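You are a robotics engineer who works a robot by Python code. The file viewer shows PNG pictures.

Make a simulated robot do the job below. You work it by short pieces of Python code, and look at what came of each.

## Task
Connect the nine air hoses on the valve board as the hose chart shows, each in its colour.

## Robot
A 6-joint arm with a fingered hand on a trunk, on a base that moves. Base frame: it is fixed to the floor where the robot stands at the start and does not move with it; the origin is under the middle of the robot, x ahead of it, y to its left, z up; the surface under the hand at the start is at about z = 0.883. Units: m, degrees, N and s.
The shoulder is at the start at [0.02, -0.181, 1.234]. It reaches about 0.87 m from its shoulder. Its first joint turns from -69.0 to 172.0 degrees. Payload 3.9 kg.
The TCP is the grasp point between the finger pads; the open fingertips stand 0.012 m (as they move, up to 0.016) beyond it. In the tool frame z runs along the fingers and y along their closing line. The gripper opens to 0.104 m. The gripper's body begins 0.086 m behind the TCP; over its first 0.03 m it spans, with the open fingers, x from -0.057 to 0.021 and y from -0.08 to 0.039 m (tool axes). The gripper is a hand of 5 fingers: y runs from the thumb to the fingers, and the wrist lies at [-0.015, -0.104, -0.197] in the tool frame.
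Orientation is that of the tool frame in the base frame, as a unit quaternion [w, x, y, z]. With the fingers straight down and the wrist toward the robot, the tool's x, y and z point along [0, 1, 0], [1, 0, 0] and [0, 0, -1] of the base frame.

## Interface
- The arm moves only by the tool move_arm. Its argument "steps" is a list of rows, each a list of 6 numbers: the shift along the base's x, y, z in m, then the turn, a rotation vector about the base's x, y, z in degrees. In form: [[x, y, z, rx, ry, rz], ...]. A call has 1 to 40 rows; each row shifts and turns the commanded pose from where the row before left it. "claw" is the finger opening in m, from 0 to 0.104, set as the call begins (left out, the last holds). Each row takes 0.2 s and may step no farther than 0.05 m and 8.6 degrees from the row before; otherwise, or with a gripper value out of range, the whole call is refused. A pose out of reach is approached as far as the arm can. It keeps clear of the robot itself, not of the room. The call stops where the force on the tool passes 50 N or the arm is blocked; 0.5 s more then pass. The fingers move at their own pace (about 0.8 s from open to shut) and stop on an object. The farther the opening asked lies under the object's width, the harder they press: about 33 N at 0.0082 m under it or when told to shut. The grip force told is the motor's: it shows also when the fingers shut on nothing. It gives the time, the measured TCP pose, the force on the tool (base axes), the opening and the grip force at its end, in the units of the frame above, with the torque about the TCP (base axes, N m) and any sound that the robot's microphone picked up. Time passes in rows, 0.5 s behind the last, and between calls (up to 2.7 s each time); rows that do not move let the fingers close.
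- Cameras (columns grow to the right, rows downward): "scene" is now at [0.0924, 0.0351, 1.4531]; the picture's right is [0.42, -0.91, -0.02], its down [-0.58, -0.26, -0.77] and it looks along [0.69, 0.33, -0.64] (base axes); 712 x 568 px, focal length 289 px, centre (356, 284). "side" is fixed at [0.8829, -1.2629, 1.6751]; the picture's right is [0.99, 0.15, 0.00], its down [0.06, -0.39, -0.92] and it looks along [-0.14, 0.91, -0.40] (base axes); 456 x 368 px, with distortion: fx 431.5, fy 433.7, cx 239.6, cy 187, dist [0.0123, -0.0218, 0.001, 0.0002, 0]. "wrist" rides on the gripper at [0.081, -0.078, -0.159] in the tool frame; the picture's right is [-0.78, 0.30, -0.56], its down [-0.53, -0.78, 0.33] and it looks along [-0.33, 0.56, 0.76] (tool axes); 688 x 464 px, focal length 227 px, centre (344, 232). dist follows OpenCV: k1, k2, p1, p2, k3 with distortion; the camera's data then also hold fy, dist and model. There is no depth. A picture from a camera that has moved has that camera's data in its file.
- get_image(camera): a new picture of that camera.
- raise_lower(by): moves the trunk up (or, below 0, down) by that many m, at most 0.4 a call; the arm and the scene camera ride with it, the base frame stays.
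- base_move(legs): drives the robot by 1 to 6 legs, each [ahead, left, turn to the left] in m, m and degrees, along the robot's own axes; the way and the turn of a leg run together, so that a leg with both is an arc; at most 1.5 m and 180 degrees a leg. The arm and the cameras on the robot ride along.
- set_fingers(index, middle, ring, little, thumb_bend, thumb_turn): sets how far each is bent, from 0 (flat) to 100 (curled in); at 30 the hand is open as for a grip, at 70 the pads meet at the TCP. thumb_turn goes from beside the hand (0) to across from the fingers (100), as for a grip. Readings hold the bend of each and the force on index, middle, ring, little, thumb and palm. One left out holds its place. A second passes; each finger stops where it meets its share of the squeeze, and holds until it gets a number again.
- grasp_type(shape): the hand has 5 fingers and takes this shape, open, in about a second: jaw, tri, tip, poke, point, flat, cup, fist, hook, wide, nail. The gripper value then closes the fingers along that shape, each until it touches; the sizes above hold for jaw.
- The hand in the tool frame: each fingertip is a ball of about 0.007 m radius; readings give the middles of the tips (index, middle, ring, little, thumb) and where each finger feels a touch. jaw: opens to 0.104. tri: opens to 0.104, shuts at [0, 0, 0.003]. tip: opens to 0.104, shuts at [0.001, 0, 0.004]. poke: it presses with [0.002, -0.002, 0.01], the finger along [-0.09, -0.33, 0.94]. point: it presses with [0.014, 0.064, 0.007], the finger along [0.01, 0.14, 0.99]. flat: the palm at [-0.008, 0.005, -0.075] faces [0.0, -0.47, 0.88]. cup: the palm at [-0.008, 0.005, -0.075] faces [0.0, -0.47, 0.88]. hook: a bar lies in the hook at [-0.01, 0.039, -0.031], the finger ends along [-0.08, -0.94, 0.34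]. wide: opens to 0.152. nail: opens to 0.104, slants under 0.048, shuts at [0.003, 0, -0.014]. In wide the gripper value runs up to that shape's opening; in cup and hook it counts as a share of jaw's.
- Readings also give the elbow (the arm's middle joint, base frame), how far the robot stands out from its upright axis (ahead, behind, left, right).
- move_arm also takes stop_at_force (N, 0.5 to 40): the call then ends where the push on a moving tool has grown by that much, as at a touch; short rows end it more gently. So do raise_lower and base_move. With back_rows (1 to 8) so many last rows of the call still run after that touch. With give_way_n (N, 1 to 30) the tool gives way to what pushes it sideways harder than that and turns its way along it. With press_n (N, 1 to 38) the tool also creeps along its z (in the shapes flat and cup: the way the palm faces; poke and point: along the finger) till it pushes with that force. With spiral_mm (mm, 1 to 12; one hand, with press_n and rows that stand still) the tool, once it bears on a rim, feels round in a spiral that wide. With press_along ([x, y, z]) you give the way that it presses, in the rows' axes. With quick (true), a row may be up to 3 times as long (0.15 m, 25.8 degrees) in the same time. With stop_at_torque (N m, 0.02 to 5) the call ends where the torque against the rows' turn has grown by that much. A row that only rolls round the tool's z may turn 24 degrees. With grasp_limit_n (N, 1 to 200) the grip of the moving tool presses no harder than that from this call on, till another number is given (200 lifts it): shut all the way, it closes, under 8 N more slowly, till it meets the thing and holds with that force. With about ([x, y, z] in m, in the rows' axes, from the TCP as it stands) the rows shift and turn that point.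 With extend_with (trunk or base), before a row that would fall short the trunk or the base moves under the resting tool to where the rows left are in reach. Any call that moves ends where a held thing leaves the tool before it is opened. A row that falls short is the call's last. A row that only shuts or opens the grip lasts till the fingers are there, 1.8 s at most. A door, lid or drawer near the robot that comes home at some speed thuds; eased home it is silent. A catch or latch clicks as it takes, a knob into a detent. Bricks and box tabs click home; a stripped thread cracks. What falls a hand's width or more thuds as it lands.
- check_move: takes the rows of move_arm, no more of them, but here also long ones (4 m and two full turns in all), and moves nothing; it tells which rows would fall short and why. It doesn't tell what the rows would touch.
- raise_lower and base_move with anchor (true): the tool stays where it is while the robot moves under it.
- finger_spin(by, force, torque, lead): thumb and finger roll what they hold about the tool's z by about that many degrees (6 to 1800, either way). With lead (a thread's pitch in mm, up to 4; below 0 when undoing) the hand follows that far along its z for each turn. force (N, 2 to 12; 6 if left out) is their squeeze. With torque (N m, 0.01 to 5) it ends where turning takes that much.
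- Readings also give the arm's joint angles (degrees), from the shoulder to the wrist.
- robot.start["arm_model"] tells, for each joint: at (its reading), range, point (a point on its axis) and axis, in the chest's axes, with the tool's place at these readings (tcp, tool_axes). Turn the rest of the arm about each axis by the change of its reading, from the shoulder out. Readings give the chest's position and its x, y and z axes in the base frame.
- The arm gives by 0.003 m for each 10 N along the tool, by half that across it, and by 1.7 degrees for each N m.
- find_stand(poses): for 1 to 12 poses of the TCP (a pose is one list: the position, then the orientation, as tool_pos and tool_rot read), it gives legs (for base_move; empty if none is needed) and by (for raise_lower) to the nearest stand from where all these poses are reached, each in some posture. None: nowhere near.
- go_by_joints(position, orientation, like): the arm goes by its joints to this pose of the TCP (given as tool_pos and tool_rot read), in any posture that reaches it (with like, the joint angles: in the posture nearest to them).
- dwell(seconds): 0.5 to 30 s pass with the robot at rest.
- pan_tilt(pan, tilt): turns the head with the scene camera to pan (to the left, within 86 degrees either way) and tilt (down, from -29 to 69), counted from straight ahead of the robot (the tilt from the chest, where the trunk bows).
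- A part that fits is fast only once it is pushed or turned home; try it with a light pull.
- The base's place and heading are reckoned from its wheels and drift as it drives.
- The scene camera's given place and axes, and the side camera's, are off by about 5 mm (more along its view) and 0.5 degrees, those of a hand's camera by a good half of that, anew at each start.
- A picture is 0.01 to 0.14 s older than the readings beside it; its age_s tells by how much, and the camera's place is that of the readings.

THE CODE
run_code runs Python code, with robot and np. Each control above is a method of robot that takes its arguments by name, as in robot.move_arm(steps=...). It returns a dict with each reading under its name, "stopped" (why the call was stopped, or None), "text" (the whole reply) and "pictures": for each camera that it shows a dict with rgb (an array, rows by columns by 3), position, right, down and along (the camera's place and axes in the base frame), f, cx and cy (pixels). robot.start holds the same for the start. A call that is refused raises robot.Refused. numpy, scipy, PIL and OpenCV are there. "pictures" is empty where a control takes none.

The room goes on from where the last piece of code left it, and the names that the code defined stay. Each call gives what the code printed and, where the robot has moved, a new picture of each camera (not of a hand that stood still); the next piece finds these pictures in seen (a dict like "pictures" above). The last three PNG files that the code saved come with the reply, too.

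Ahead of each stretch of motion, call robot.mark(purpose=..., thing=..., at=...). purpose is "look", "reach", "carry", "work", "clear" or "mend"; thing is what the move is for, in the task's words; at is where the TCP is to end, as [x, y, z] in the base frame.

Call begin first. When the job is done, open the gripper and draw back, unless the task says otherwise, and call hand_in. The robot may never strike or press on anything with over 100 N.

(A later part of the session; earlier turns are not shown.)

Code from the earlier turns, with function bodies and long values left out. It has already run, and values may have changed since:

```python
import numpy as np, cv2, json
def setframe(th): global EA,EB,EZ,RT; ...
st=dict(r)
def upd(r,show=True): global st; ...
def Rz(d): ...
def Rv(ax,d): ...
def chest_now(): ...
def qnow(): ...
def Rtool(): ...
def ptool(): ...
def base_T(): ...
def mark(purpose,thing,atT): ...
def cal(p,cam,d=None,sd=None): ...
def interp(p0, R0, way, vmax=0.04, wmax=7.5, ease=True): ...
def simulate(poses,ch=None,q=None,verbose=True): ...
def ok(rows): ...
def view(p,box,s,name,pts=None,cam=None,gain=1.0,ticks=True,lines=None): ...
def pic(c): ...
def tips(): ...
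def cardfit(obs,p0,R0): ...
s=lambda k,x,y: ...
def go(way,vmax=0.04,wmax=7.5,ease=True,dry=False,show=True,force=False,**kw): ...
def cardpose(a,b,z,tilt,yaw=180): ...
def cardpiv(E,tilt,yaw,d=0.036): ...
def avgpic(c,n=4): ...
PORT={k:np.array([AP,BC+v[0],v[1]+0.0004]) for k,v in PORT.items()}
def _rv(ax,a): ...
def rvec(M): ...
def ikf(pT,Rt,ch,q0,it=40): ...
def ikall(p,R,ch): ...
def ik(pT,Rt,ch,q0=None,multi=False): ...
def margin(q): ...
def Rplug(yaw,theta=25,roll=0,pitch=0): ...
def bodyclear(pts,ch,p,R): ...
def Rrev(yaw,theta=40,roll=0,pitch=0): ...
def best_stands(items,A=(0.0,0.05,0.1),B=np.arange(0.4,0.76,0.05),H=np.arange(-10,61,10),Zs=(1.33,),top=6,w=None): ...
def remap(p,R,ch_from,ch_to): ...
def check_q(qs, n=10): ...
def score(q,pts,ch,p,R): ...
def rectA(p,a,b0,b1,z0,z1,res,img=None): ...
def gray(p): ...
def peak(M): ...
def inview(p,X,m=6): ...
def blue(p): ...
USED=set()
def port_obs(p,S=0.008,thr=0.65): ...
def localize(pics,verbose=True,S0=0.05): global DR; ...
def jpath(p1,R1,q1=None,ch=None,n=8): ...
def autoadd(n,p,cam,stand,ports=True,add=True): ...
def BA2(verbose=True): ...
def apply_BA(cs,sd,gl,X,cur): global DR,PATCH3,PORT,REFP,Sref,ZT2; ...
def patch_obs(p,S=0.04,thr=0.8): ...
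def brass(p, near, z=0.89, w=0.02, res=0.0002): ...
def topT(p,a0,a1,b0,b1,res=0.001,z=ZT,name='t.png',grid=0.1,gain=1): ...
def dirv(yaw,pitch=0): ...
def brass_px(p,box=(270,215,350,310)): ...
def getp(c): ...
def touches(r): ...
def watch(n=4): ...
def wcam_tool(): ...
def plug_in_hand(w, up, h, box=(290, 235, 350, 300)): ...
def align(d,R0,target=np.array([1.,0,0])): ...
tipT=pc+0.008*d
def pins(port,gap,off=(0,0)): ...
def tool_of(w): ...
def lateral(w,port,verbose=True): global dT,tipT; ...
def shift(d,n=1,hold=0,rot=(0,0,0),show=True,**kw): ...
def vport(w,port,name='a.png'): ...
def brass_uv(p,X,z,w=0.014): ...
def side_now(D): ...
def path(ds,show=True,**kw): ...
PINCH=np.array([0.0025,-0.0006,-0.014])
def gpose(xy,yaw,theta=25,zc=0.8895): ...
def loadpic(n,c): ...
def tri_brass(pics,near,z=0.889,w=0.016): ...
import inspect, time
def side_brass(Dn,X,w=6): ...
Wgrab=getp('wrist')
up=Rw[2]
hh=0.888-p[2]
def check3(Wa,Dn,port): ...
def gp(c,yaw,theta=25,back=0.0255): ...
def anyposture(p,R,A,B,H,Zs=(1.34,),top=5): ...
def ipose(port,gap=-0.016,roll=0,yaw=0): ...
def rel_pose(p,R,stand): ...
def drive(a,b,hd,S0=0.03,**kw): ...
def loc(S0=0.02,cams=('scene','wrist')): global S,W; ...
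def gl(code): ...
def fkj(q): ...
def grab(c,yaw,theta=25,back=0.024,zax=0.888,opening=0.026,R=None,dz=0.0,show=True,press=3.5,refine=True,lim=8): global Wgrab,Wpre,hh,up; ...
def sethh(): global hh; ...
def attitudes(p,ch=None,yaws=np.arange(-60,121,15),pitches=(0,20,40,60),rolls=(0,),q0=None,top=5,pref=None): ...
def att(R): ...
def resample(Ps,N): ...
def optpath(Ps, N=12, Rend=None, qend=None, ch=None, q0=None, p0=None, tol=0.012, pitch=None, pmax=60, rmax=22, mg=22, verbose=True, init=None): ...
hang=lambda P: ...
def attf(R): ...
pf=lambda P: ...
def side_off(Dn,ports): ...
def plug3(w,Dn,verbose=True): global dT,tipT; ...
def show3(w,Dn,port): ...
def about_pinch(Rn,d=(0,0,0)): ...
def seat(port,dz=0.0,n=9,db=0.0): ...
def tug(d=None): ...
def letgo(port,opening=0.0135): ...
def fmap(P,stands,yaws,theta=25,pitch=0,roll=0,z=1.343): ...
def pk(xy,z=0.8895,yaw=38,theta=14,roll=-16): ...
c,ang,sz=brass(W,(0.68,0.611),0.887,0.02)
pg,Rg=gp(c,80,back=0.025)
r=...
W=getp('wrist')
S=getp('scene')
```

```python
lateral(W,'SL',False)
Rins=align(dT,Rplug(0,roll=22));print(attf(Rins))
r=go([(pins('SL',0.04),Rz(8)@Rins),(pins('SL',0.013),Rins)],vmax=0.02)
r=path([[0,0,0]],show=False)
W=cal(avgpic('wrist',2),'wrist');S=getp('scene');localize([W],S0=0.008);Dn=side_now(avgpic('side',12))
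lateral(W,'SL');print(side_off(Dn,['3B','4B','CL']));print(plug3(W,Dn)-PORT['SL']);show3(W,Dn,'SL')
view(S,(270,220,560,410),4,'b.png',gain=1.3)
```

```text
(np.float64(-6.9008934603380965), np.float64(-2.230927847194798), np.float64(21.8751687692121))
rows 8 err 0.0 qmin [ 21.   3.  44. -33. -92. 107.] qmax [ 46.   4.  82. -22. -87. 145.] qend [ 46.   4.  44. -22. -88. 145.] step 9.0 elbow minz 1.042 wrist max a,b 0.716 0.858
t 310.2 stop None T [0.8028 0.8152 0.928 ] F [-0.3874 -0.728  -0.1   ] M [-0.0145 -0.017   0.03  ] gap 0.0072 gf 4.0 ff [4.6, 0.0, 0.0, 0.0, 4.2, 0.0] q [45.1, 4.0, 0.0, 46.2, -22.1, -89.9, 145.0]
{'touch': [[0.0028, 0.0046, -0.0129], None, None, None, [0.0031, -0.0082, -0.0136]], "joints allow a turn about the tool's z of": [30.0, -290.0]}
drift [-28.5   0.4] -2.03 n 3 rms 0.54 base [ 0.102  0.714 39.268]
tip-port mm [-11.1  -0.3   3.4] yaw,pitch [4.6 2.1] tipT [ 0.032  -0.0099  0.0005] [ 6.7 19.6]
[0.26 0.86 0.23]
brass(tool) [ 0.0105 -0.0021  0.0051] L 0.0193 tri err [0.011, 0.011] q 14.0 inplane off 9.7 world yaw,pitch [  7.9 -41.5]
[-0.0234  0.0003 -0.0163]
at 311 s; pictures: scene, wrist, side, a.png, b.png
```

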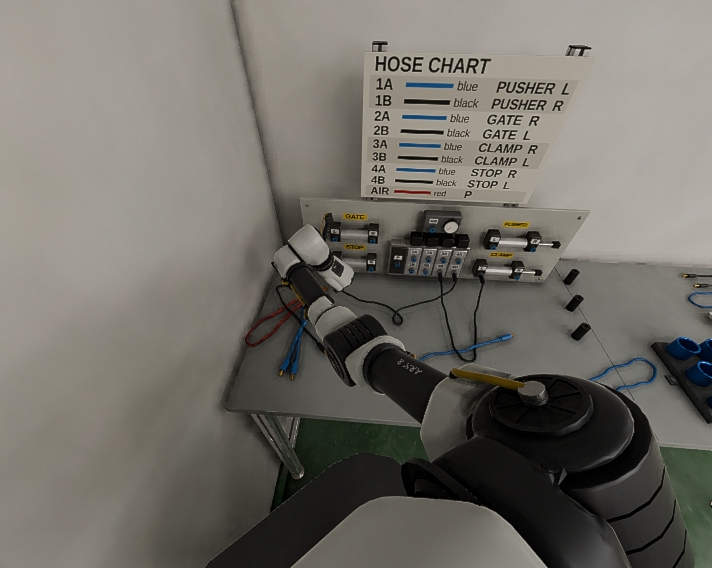

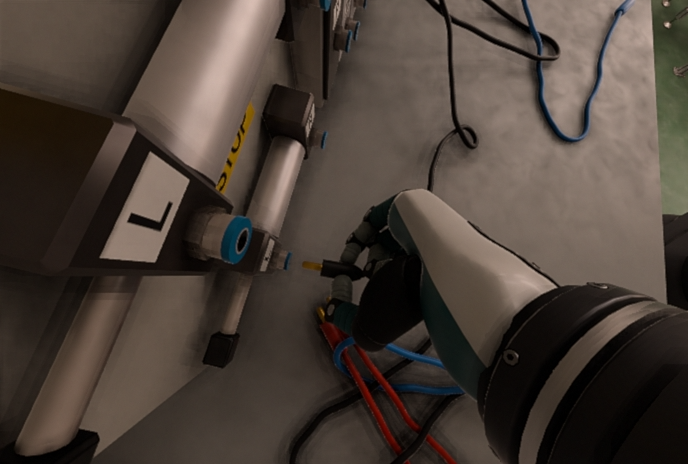

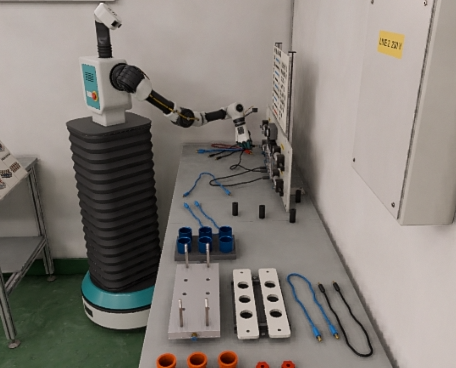

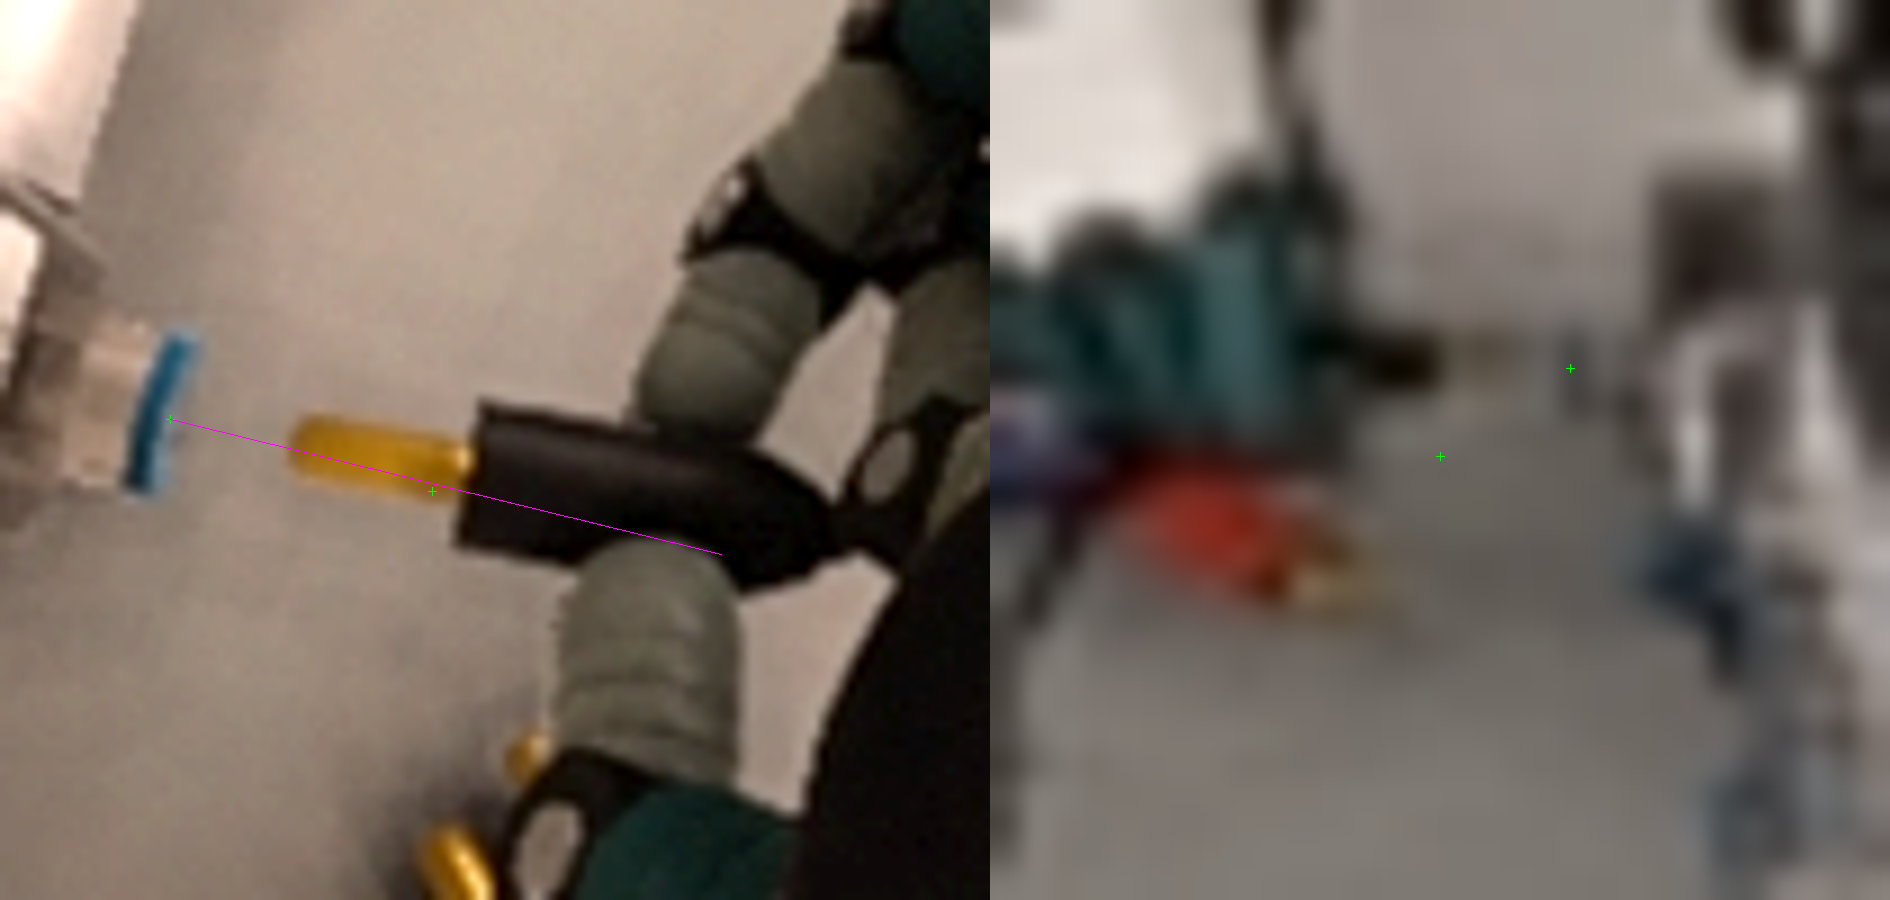

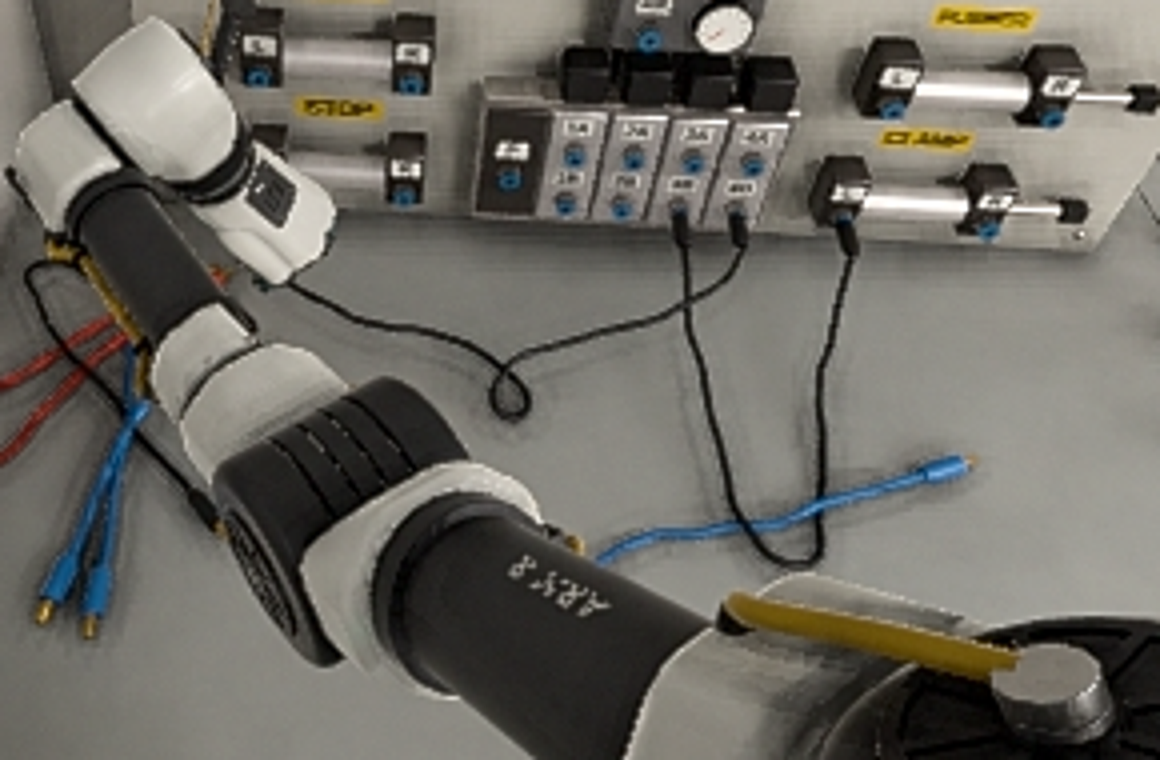

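```python
def feed(port,e,n=None):
    n=n or int(np.ceil((-e[0]+0.004)/0.0015))
    r=path([[0.0015,-e[1]/2,-e[2]/2]]*2+[[0.0015,0,0]]*(n-2),stop_at_force=2.5,show=False)
    x=ptool()+Rtool()@tipT-PORT[port];print('feed: stop',bool(r['stopped']),'tip-port',(x*1000).round(1),'F',(np.array(r['wrist_force'])@RT).round(1));return x
def axisT(): return PINCH+up*(hh-PINCH@up)
def level(port,fwd=0.003,bias=(0.0005,0)):
    d=PORT[port]-(ptool()+Rtool()@axisT());d[0]=fwd;d[1:]+=bias;n=max(2,int(np.ceil(np.linalg.norm(d)/0.002)))
    r=path([d/n]*n,stop_at_force=7,show=False);print('level',(d*1000).round(1),'stop',bool(r['stopped']),'F',(np.array(r['wrist_force'])@RT).round(1),r.get('touch'))
def look(port,name='a.png'):
    global W
    W=getp('wrist');view(W,(280,225,380,305),9,name,gain=2.5,lines=[(PORT[port],PORT[port]-[0.05,0,0])]);b=brass_px(W,(295,240,350,290));print('brass',b);return b
e=lateral(W,'SL');e[2]=0.0028
mark('work','push black hose plug into STOP L',pins('SL',-0.016))
x=feed('SL',e);look('SL','b.png')
level('SL');look('SL')
```

```text
tip-port mm [-11.1  -0.3   3.4] yaw,pitch [4.6 2.1] tipT [ 0.032  -0.0099  0.0005] [ 6.7 19.6]
feed: stop True tip-port [ 3.2  1.3 -1.6] F [-1.8 -0.8  0.5]
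brass (array([316. , 267.3]), np.float64(4.9), array([ 6.8, 16. ]))
level [3.  4.1 3.5] stop False F [-4.2 -2.2 -0.7] [[0.0031, 0.0061, -0.0143], None, None, None, [0.0035, -0.007, -0.014]]
brass (array([317.3, 263.6]), np.float64(13.9), array([ 6.2, 12.9]))
at 315 s; pictures: scene, wrist, side, b.png, a.png
```

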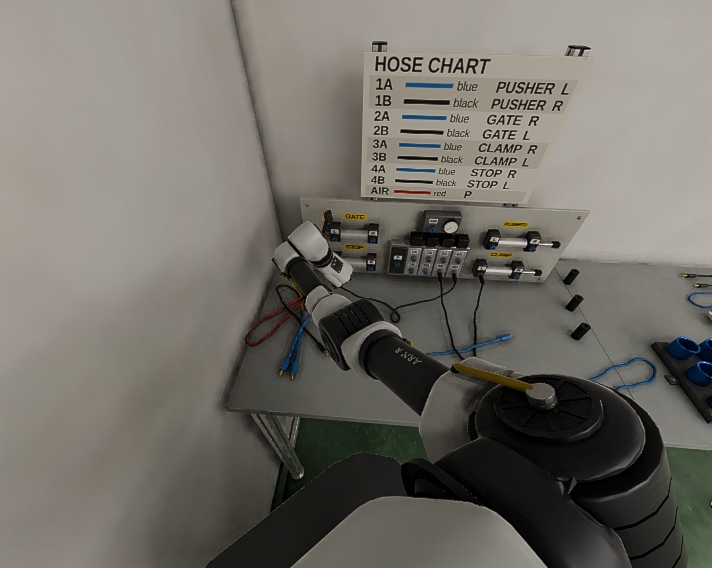

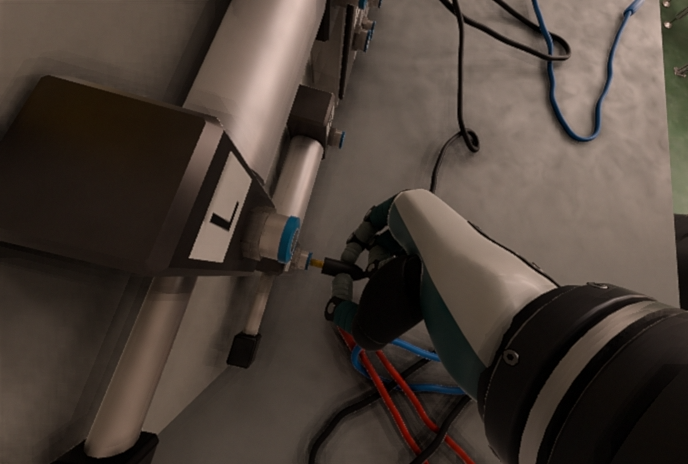

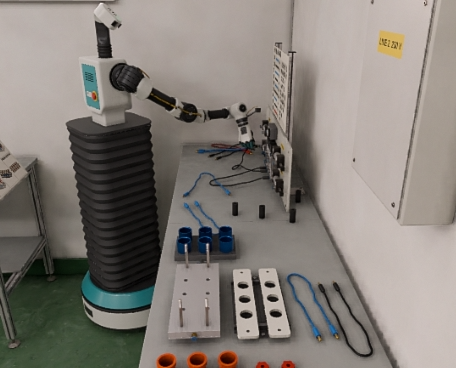

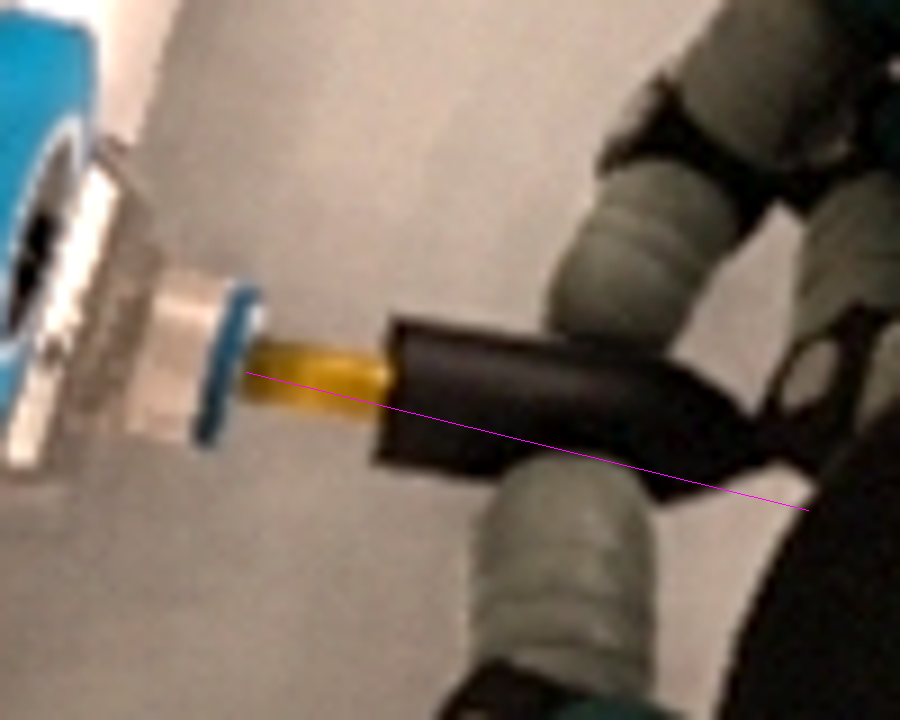

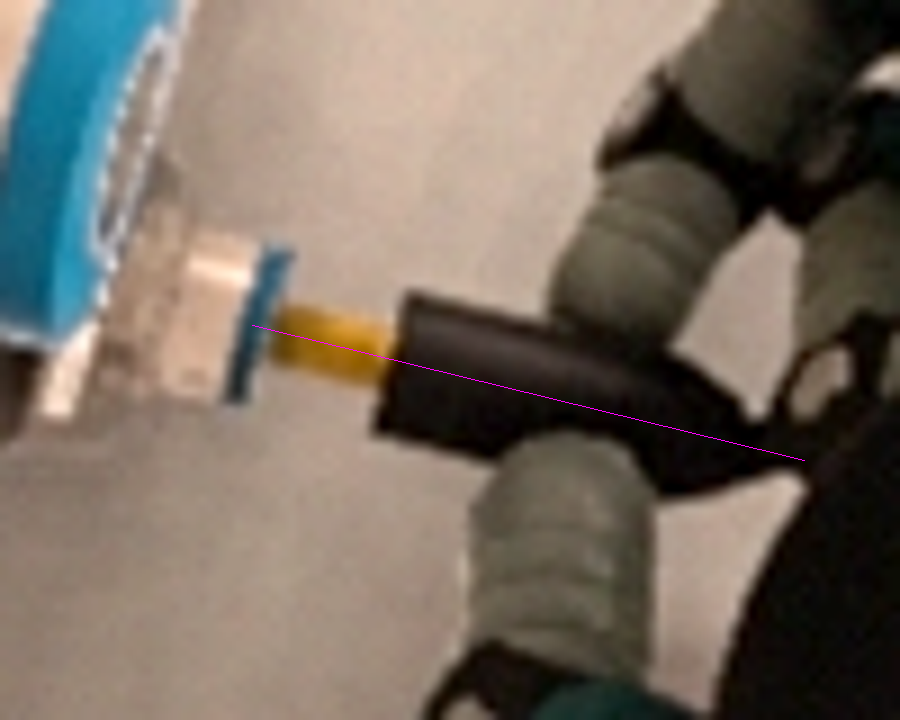

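```python
def seat(port,n=9,bias=0.003):
    r=path([[0,0,0]]*2,claw=0,grasp_limit_n=22,show=False);F=np.array(r['wrist_force'])@RT;print('grip',r['finger forces'],r.get('touch'),F.round(1))
    s=-Rtool()[:,1];s[0]=0;s/=np.linalg.norm(s);b=bias+min(0,F@s)*0.0004
    r=path([np.array([0.002,0,0])+(s*b/5 if k>=n-5 else 0) for k in range(n)],stop_at_force=28);look(port)
    if 'snap' in str(r.get('heard')): USED.add(port);return True
    return False
def tug(port):
    F=np.array(st['wrist_force'])@RT;d=np.array([-(max(-F[0],0)*0.00055+0.0028),F[1]*0.0005,F[2]*0.0004])
    mark('work','light pull on the hose at '+port,ptool()+[-0.003,0,0])
    r=path([d/3]*3+[[0,0,0]]*2,show=False);print('pull',(np.array(r['mean force'])@RT).round(1),'back',d.round(4));look(port,'b.png')
if seat('SL'): tug('SL')
```

```text
grip [20.4, 0.1, 0.0, 0.0, 18.6, 0.0] [[0.004, 0.0063, -0.0131], None, None, None, [0.0041, -0.0074, -0.0116]] [-3.1 -1.5 -0.1]
t 317.8 stop None T [0.8316 0.8188 0.9272] F [-15.8279  -4.2389  -0.3   ] M [ 0.0454 -0.1869 -0.13  ] gap 0.0066 gf 22.0 ff [23.5, 0.0, 0.0, 0.0, 19.4, 0.1] q [56.6, 5.0, 0.0, 23.6, -22.3, -79.7, 148.0]
{'touch': [[0.004, 0.007, -0.0128], None, None, None, [0.0029, -0.0063, -0.0123]], "joints allow a turn about the tool's z of": [0.0, -220.0], 'heard': 'snap'}
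brass (array([303.7, 266. ]), np.float64(135.0), array([0.4, 0.6]))
pull [ 3.2 -1.8 -2.9] back [-0.0115 -0.0021 -0.0001]
brass None
at 319 s; pictures: scene, wrist, side, a.png, b.png
```

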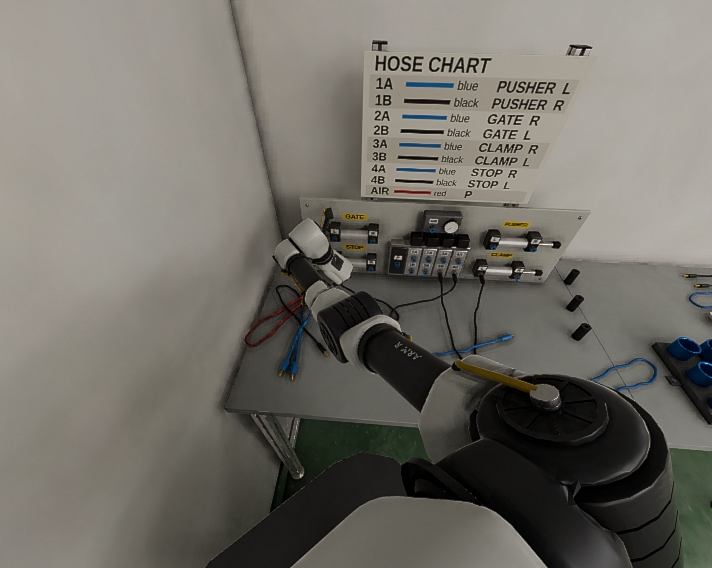

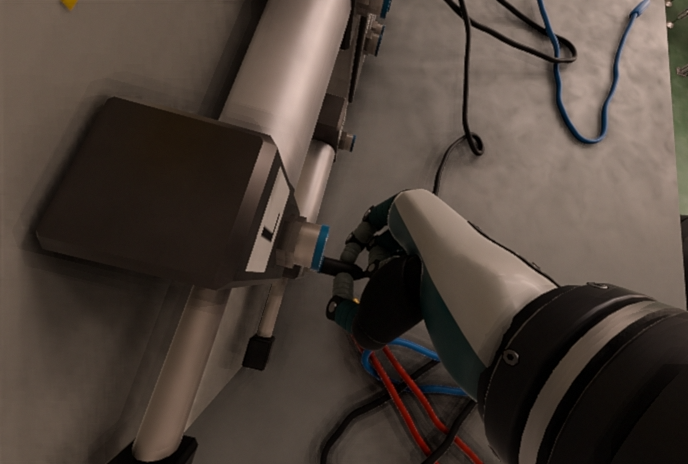

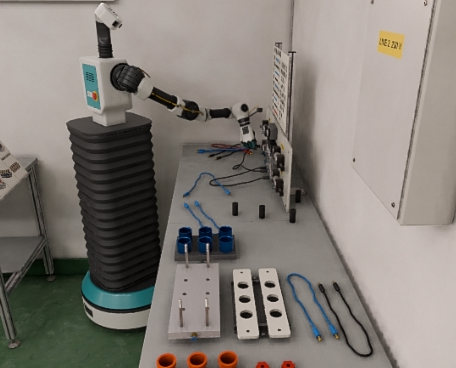

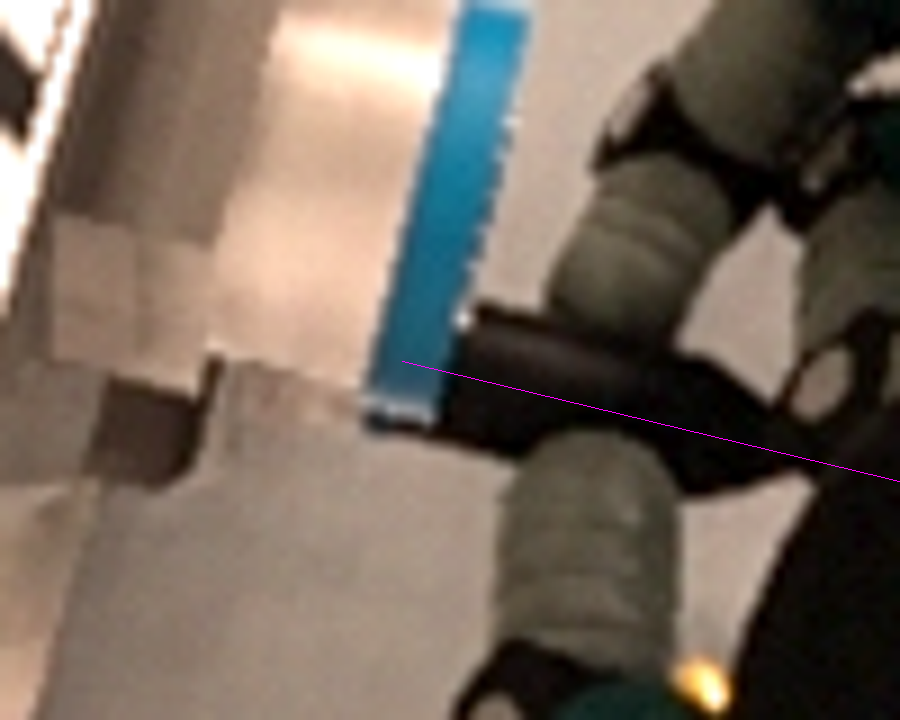

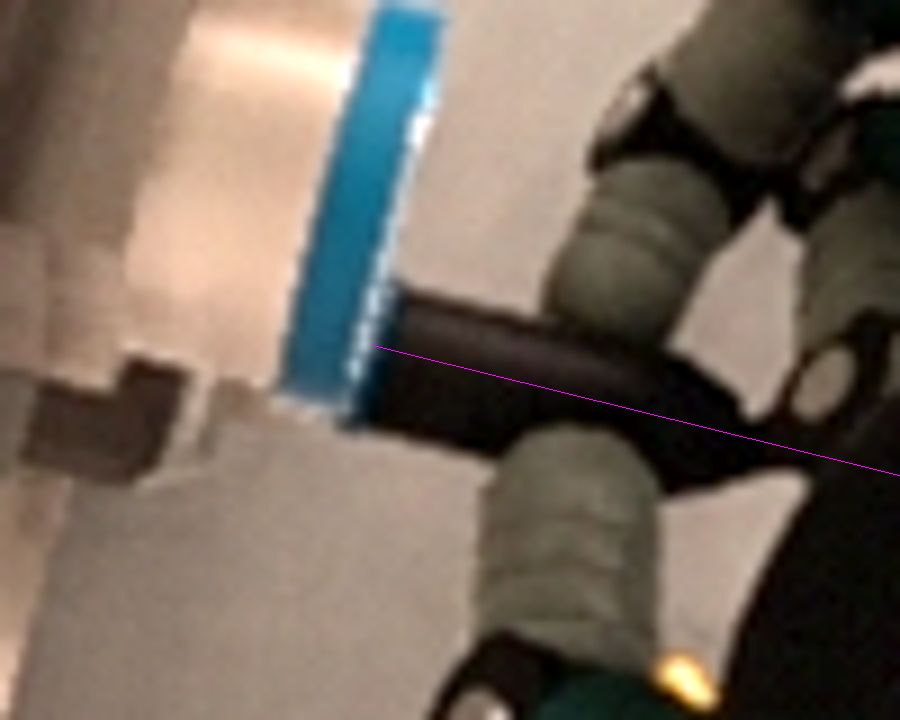

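```python
a0,b0,h0=base_T()
pg,Rg=gp((0.493,0.916),180);print(pg)
Y=np.arange(80,221,20)
fmap(pg,[(a0,b0,h0),(a0,b0,50),(a0,b0,60),(0.05,b0,40),(0.05,b0,50)],Y)
Y=np.arange(40,181,20)
for P_ in ([0.52,0.66,0.876],[0.58,0.66,0.876]): fmap(P_,[(a0,b0,h0),(a0,b0,30),(0.05,b0,40),(0.05,b0,50)],Y)
```

```text
[0.5148 0.9166 0.8748]
P [0.515 0.917 0.875] th 25
                      80 100 120 140 160 180 200 220
(0.1, 0.71, 39.27)     . -15 -15 -15   0   5  10   2
(0.1, 0.71, 50.0)    -15 -15  -8  27  23  27  15   2
(0.1, 0.71, 60.0)    -15  -9  25  26  31  39  26   9
(0.05, 0.71, 40.0)   -15 -15 -15   5  19  23  13   8
(0.05, 0.71, 50.0)   -15 -14  21  38  30  29  15   5
P [0.52  0.66  0.876] th 25
                      40  60  80 100 120 140 160 180
(0.1, 0.71, 39.27)   -15   3  19  20  15  14  27  36
(0.1, 0.71, 30.0)    -15 -15  13  20  22  27  35  22
(0.05, 0.71, 40.0)     0  25  24  24  15  20  30  35
(0.05, 0.71, 50.0)    25  23  14   0   .   .   0  16
P [0.58  0.66  0.876] th 25
                      40  60  80 100 120 140 160 180
(0.1, 0.71, 39.27)     1  26  25  26  17  24  33  32
(0.1, 0.71, 30.0)    -15  -2  27  27  31  38  36  17
(0.05, 0.71, 40.0)    28  32  31  25  20  31  37  25
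(0.05, 0.71, 50.0)    31  28  19   7   .   1  15  26
at 319 s; pictures: none, as the robot has not moved
```

```python
def letgo(port,opening=0.0135):
    mark('clear','hose plug at '+port,ptool()+[-0.03,0,0.04])
    r=path([[0.001,0,0.0005],[0,0,0]],claw=opening,show=False);print('open',r['finger_gap'],r['finger forces'],(np.array(r['wrist_force'])@RT).round(1))
stand=(0.05,0.71,43)
p1,R1=rel_pose(pg+[0,0,0.06],Rg,stand);print(p1)
pA=ptool();RA=Rtool();p2=pA+[-0.012,0,0.024];q2_,e_,_=ikf(p2,RA,chest_now(),qnow())
flat=lambda P:0
way,Qp=optpath([[0.74,0.81,1.0],[0.66,0.84,1.01],p1],N=9,q0=q2_,Rend=R1,qend=[9,39,83,78,-75,-30],pitch=flat,tol=0.03,rmax=25)
way=[(p2,RA,0.02)]+way
print(go(way,dry=True))
```

```text
[0.5796 0.8895 0.9348]
[0.802 0.819 0.963] [11 -4 22] [ 41   6  60 -17 -92 123] off 0.015 clr 0.12
[0.777 0.817 0.98 ] [32 -3 22] [ 34   8  77 -11 -93 102] off 0.018 clr 0.1
[0.746 0.82  0.995] [54 -2 19] [ 28  11  90  -3 -94  82] off 0.016 clr 0.1
[0.711 0.83  1.003] [77 -2 16] [ 24  12  99   6 -94  63] off 0.011 clr 0.1
[0.679 0.843 1.004] [99 -2 13] [ 22  14 103  16 -93  44] off 0.012 clr 0.1
[0.651 0.855 0.993] [120  -3  12] [ 21  14 103  27 -93  26] off 0.009 clr 0.1
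[0.626 0.867 0.974] [140  -3  10] [ 21  14 100  37 -94   8] off 0.006 clr 0.1
[0.603 0.879 0.953] [158  -1   6] [ 23  13  94  46 -95 -10] off 0.004 clr 0.1
[0.58  0.89  0.935] [176   0   0] [ 24  12  88  55 -97 -28] off 0.0 clr 0.1
rows 28 err 0.0 qmin [ 21.   5.  33. -22. -97. -28.] qmax [ 52.  14. 104.  55. -84. 146.] qend [ 24.  12.  88.  55. -97. -28.] step 8.0 elbow minz 1.053 wrist max a,b 0.741 0.863
True
at 319 s; pictures: scene, wrist, side
```

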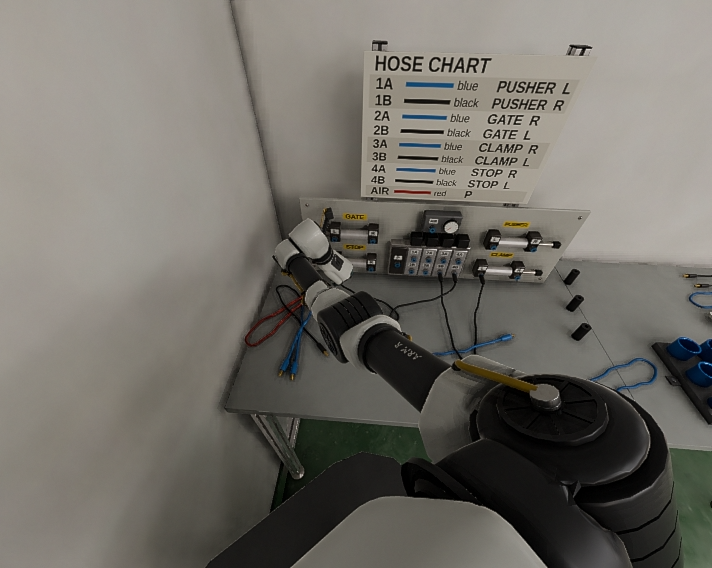

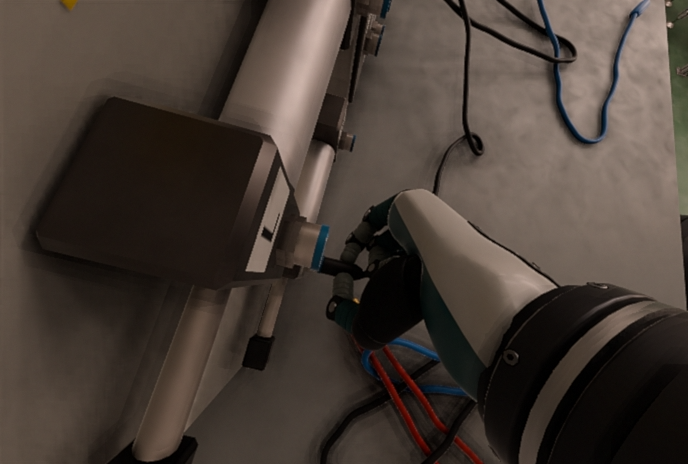

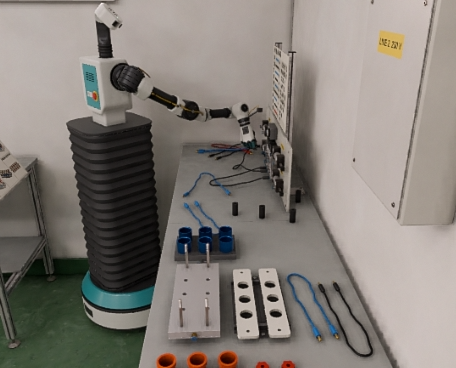

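```python
HP=np.array([[0.006,0.062,-0.045],[0.018,0.045,-0.05],[0.02,0.04,-0.095],[-0.02,0.045,-0.1],[-0.058,0.04,-0.05],[-0.058,0.035,-0.1],[-0.05,0.03,-0.035],[-0.03,0.035,-0.025],[0.0,-0.052,-0.015],[0.024,-0.06,-0.08],[0.01,0.015,-0.008],[0.01,-0.018,-0.008],[-0.05,-0.06,-0.11]])
def handclear(poses):
    P=np.array([p+HP@R.T for p,R in poses]);C=np.array([p+R@np.array([0.087,-0.084,-0.168]) for p,R in poses])
    return 'hand a<=%.3f (end %.3f) z>=%.3f b<=%.3f | cam a<=%.3f'%(P[...,0].max(),P[-1,:,0].max(),P[...,2].min(),P[...,1].max(),C[:,0].max()+0.014),P[...,0].max(1).round(3)
src=inspect.getsource(simulate).replace("    return Q,E","    if verbose: print('   ',handclear(poses)[0])\n    return Q,E");exec(src)
way=[way[0]]+[(p_+[-0.012*max(0,1-k/5),0,0],R_) for k,(p_,R_) in enumerate(way[1:])]
print(handclear(interp(ptool(),Rtool(),way)))
letgo('SL',0.016)
mark('reach','blue hose of the left pile, plug',pg)
r=go(way,claw=0.016,wmax=8)
r=drive(*stand)
topT(W,0.42,0.62,0.8,1.0,res=0.00025,z=0.887,name='t.png',grid=0.02,gain=1.6)
```

```text
('hand a<=0.833 (end 0.676) z>=0.931 b<=0.950 | cam a<=0.857', array([0.833, 0.825, 0.814, 0.805, 0.8  , 0.8  , 0.799, 0.796, 0.795,
       0.792, 0.788, 0.783, 0.778, 0.771, 0.763, 0.754, 0.747, 0.741,
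       0.739, 0.737, 0.732, 0.727, 0.72 , 0.712, 0.702, 0.691, 0.681,
       0.676]))
open 0.0165 [0.0, 0.1, 0.0, 0.1, 0.0, 0.0] [ 0.6 -0.5 -0.3]
rows 27 err 0.0 qmin [ 21.   5.  33. -22. -97. -28.] qmax [ 53.  15. 103.  55. -84. 146.] qend [ 25.  13.  87.  55. -97. -28.] step 10.0 elbow minz 1.053 wrist max a,b 0.741 0.862
    hand a<=0.833 (end 0.676) z>=0.931 b<=0.950 | cam a<=0.857
t 327.2 stop None T [0.5798 0.8907 0.9379] F [-0.3617  0.6076  0.2   ] M [ 0.0171  0.0266 -0.02  ] gap 0.0163 gf 0.1 ff [0.1, 0.1, 0.0, 0.0, 0.0, 0.0] q [24.6, 12.3, 0.0, 88.1, 54.9, -97.8, -26.7]
{"joints allow a turn about the tool's z of": [80.0, -40.0]}
t 328.8 stop None T [0.5143 0.9174 0.9377] F [ 0.871  -0.6336  0.3   ] M [0.0243 0.0145 0.01  ] gap 0.0163 gf 0.0 ff [0.0, 0.0, 0.0, 0.1, 0.0, 0.0] q [24.6, 12.3, 0.0, 88.1, 54.9, -97.8, -26.8]
drift [-26.4  -0.7] -1.97 n 32 rms 0.12 base [ 0.051  0.712 42.932]
at 329 s; pictures: scene, wrist, side, t.png
```

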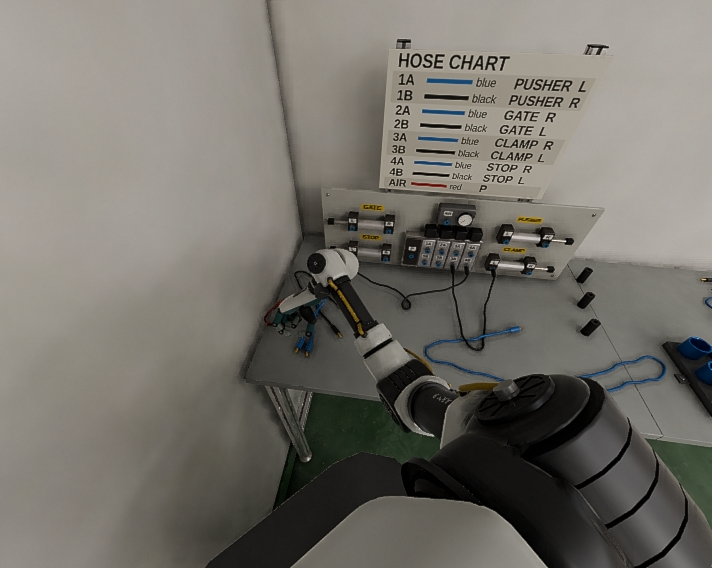

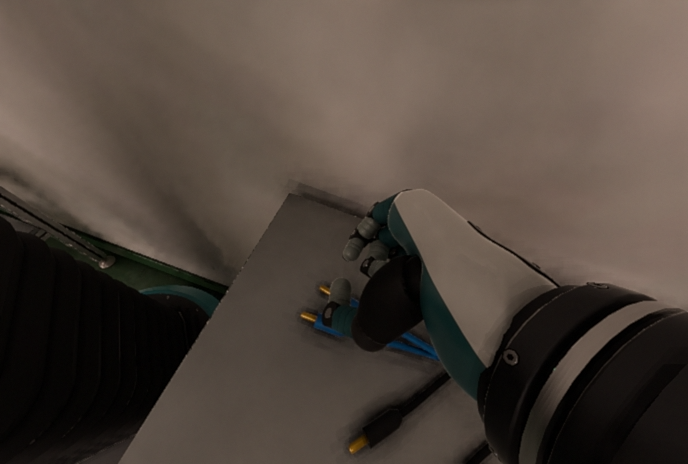

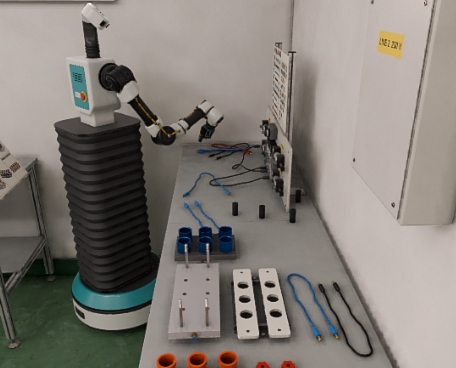

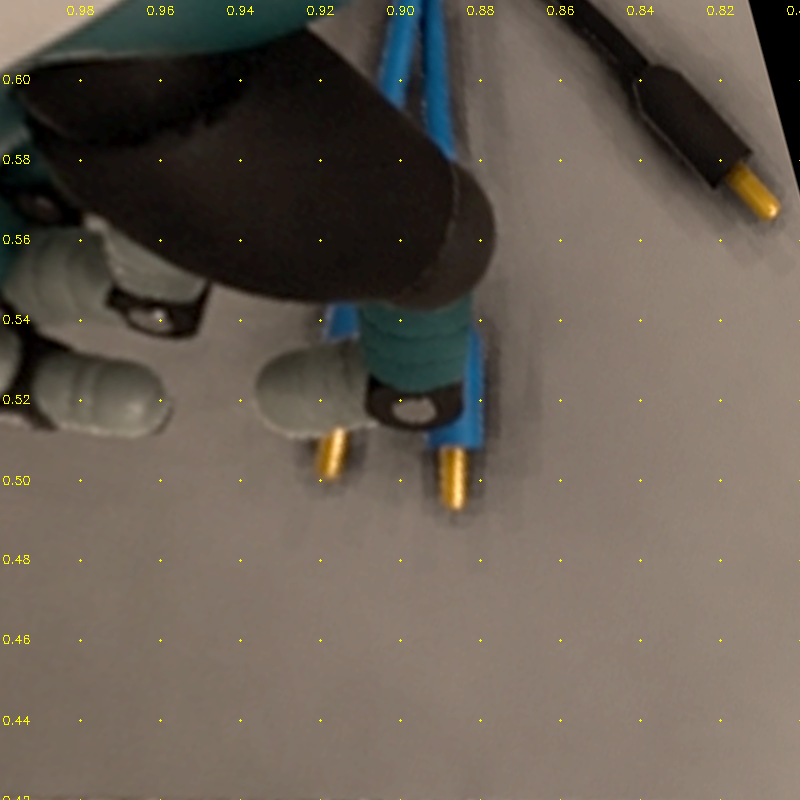

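```python
mark('work','push the other blue plug aside',[0.523,0.845,0.888])
r=upd(robot.grasp_type(shape='poke'),False)
kw=dict(yaw=178,theta=16,roll=-10)
s0=(0.521,0.9012)
print(go([pk(s0,0.915,**kw),pk(s0,0.8895,**kw),pk((0.524,0.846),0.8895,**kw)],dry=True))
r=go([pk(s0,0.92,**kw),pk(s0,0.905,**kw)],vmax=0.02,show=False);r=path([[0,0,0]],show=False)
d=np.r_[s0,0.889]-tips()[0];print(d)
r=path([[d[0],d[1],-0.002]]+[[0,0,(d[2]+0.002)/3]]*3,stop_at_force=5);print(tips()[0])
if tips()[0][2]<0.893:
    r=go([pk((0.524,0.846),0.889,**kw)],vmax=0.012,show=False);print(tips()[0],np.array(r['wrist_force'])@RT)
    pg,Rg=gp((0.508,0.9168),172)
    mark('reach','blue hose of the left pile, plug',pg)
    r=go([(ptool()+[0,0.002,0.025],Rtool()),(pg+[0,0,0.045],Rg)],vmax=0.03,show=False)
    r=upd(robot.grasp_type(shape='nail'),False)
W=getp('wrist');topT(W,0.44,0.64,0.78,0.98,res=0.00025,z=0.887,name='t.png',grid=0.02,gain=1.6)
```

```text
rows 6 err 0.0 qmin [  7.  13.  89.  56. -96. -38.] qmax [ 23.  27.  97.  69. -77. -28.] qend [  7.  27.  97.  69. -77. -38.] step 7.0 elbow minz 1.043 wrist max a,b 0.609 0.804
    hand a<=0.612 (end 0.612) z>=0.897 b<=0.974 | cam a<=0.518
True
[-0.0015  0.0039 -0.0172]
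t 333.5 stop None T [0.5242 0.9019 0.8919] F [-0.1214 -0.0725 -0.5   ] M [-0.0121 -0.0072  0.    ] gap 0.0004 gf 0.0 ff [0.1, 0.0, 0.0, 0.0, 0.0, 0.0] q [14.1, 16.1, 0.0, 92.3, 58.8, -80.4, -37.9]
{"joints allow a turn about the tool's z of": [80.0, -70.0]}
[0.5218 0.9037 0.8895]
[0.5237 0.8412 0.8864] [-0.9442  0.754   0.3   ]
at 338 s; pictures: scene, wrist, side, t.png
```

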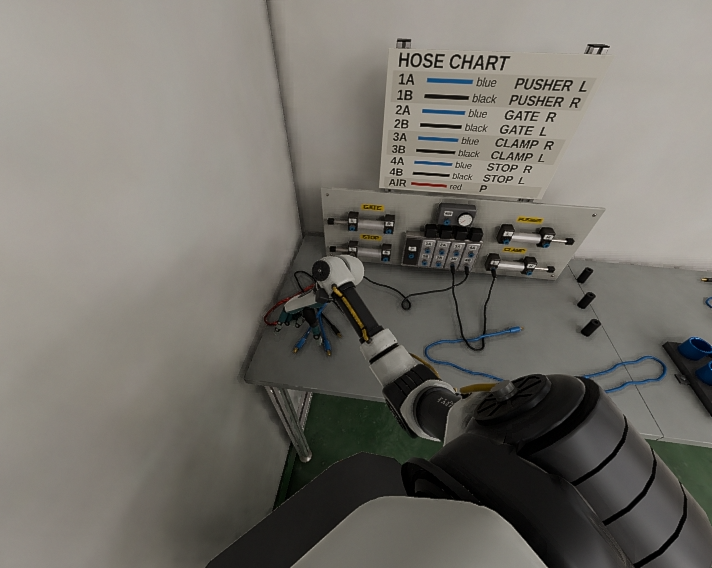

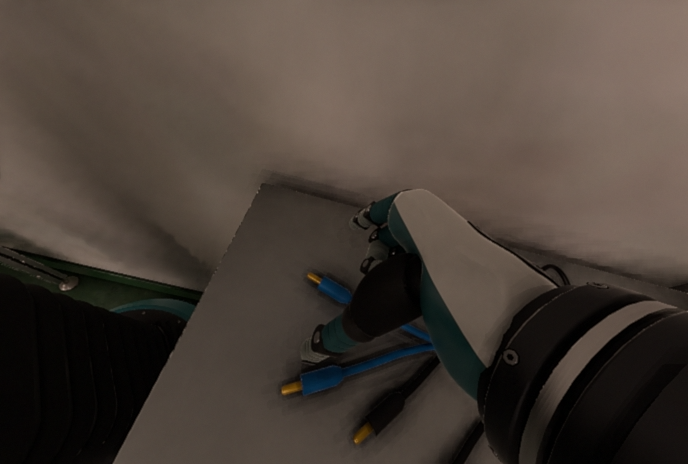

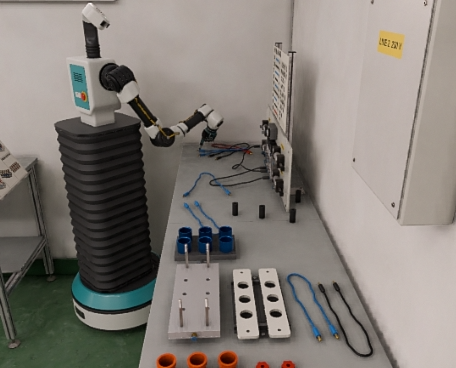

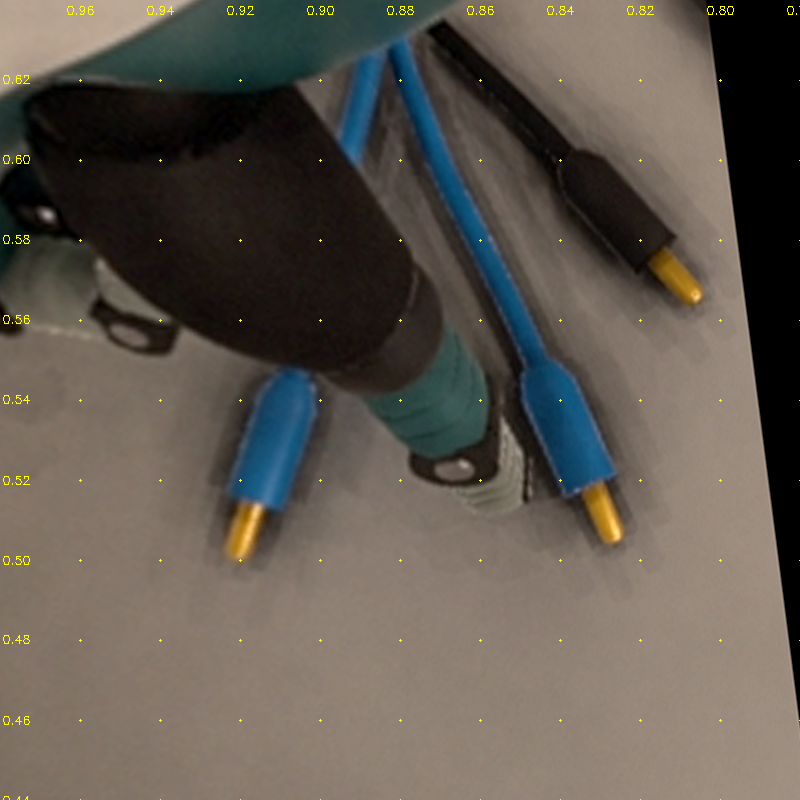

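```python
c,ang,sz=brass(W,(0.5075,0.9187),0.887,0.014);print(c,ang,sz)
r=grab(c,163,back=0.027,zax=0.887);print(sethh())
```

```text
[0.5072 0.919 ] 162.70436453792294 [0.0078 0.013 ]
refined [0.5088 0.9188] 163.4 [0.008  0.0132] shift [ 0.0016 -0.0002]
t 341.2 stop None T [0.5311 0.9124 0.8741] F [1.8196 0.2626 3.2   ] M [-0.08    0.0099  0.    ] gap 0.0262 gf 0.1 ff [0.6, 0.0, 0.0, 0.0, 2.1, 0.0] q [17.7, 12.4, 0.0, 85.7, 49.4, -80.6, -21.2]
{'touch': [[-0.0034, 0.019, -0.0081], None, None, None, [-0.0024, -0.023, -0.0079]], "joints allow a turn about the tool's z of": [160.0, -60.0]}
t 342.2 stop None T [0.5307 0.9125 0.8746] F [0.8736 0.192  4.    ] M [ 0.0024 -0.0315  0.    ] gap 0.0098 gf 4.3 ff [4.0, 0.1, 0.0, 0.1, 3.5, 0.0] q [17.6, 12.3, 0.0, 85.9, 49.4, -80.6, -21.1]
{'mean force': [0.03, -0.14, 2.98], 'touch': [[0.0005, 0.0103, -0.01], None, None, None, [-0.0001, -0.0121, -0.0109]], "joints allow a turn about the tool's z of": [160.0, -60.0]}
tips [[0.5364 0.9211 0.8881]
 [0.5294 0.8972 0.8896]] [[0.5373, 0.9213, 0.8839], None, None, None, [0.5317, 0.8996, 0.8844]]
hh 0.0114 (array([313.2, 261.1]), np.float64(16.9), array([ 8.6, 17.2]))
0.010345561370501967
at 342 s; pictures: scene, wrist, side, a.png
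```

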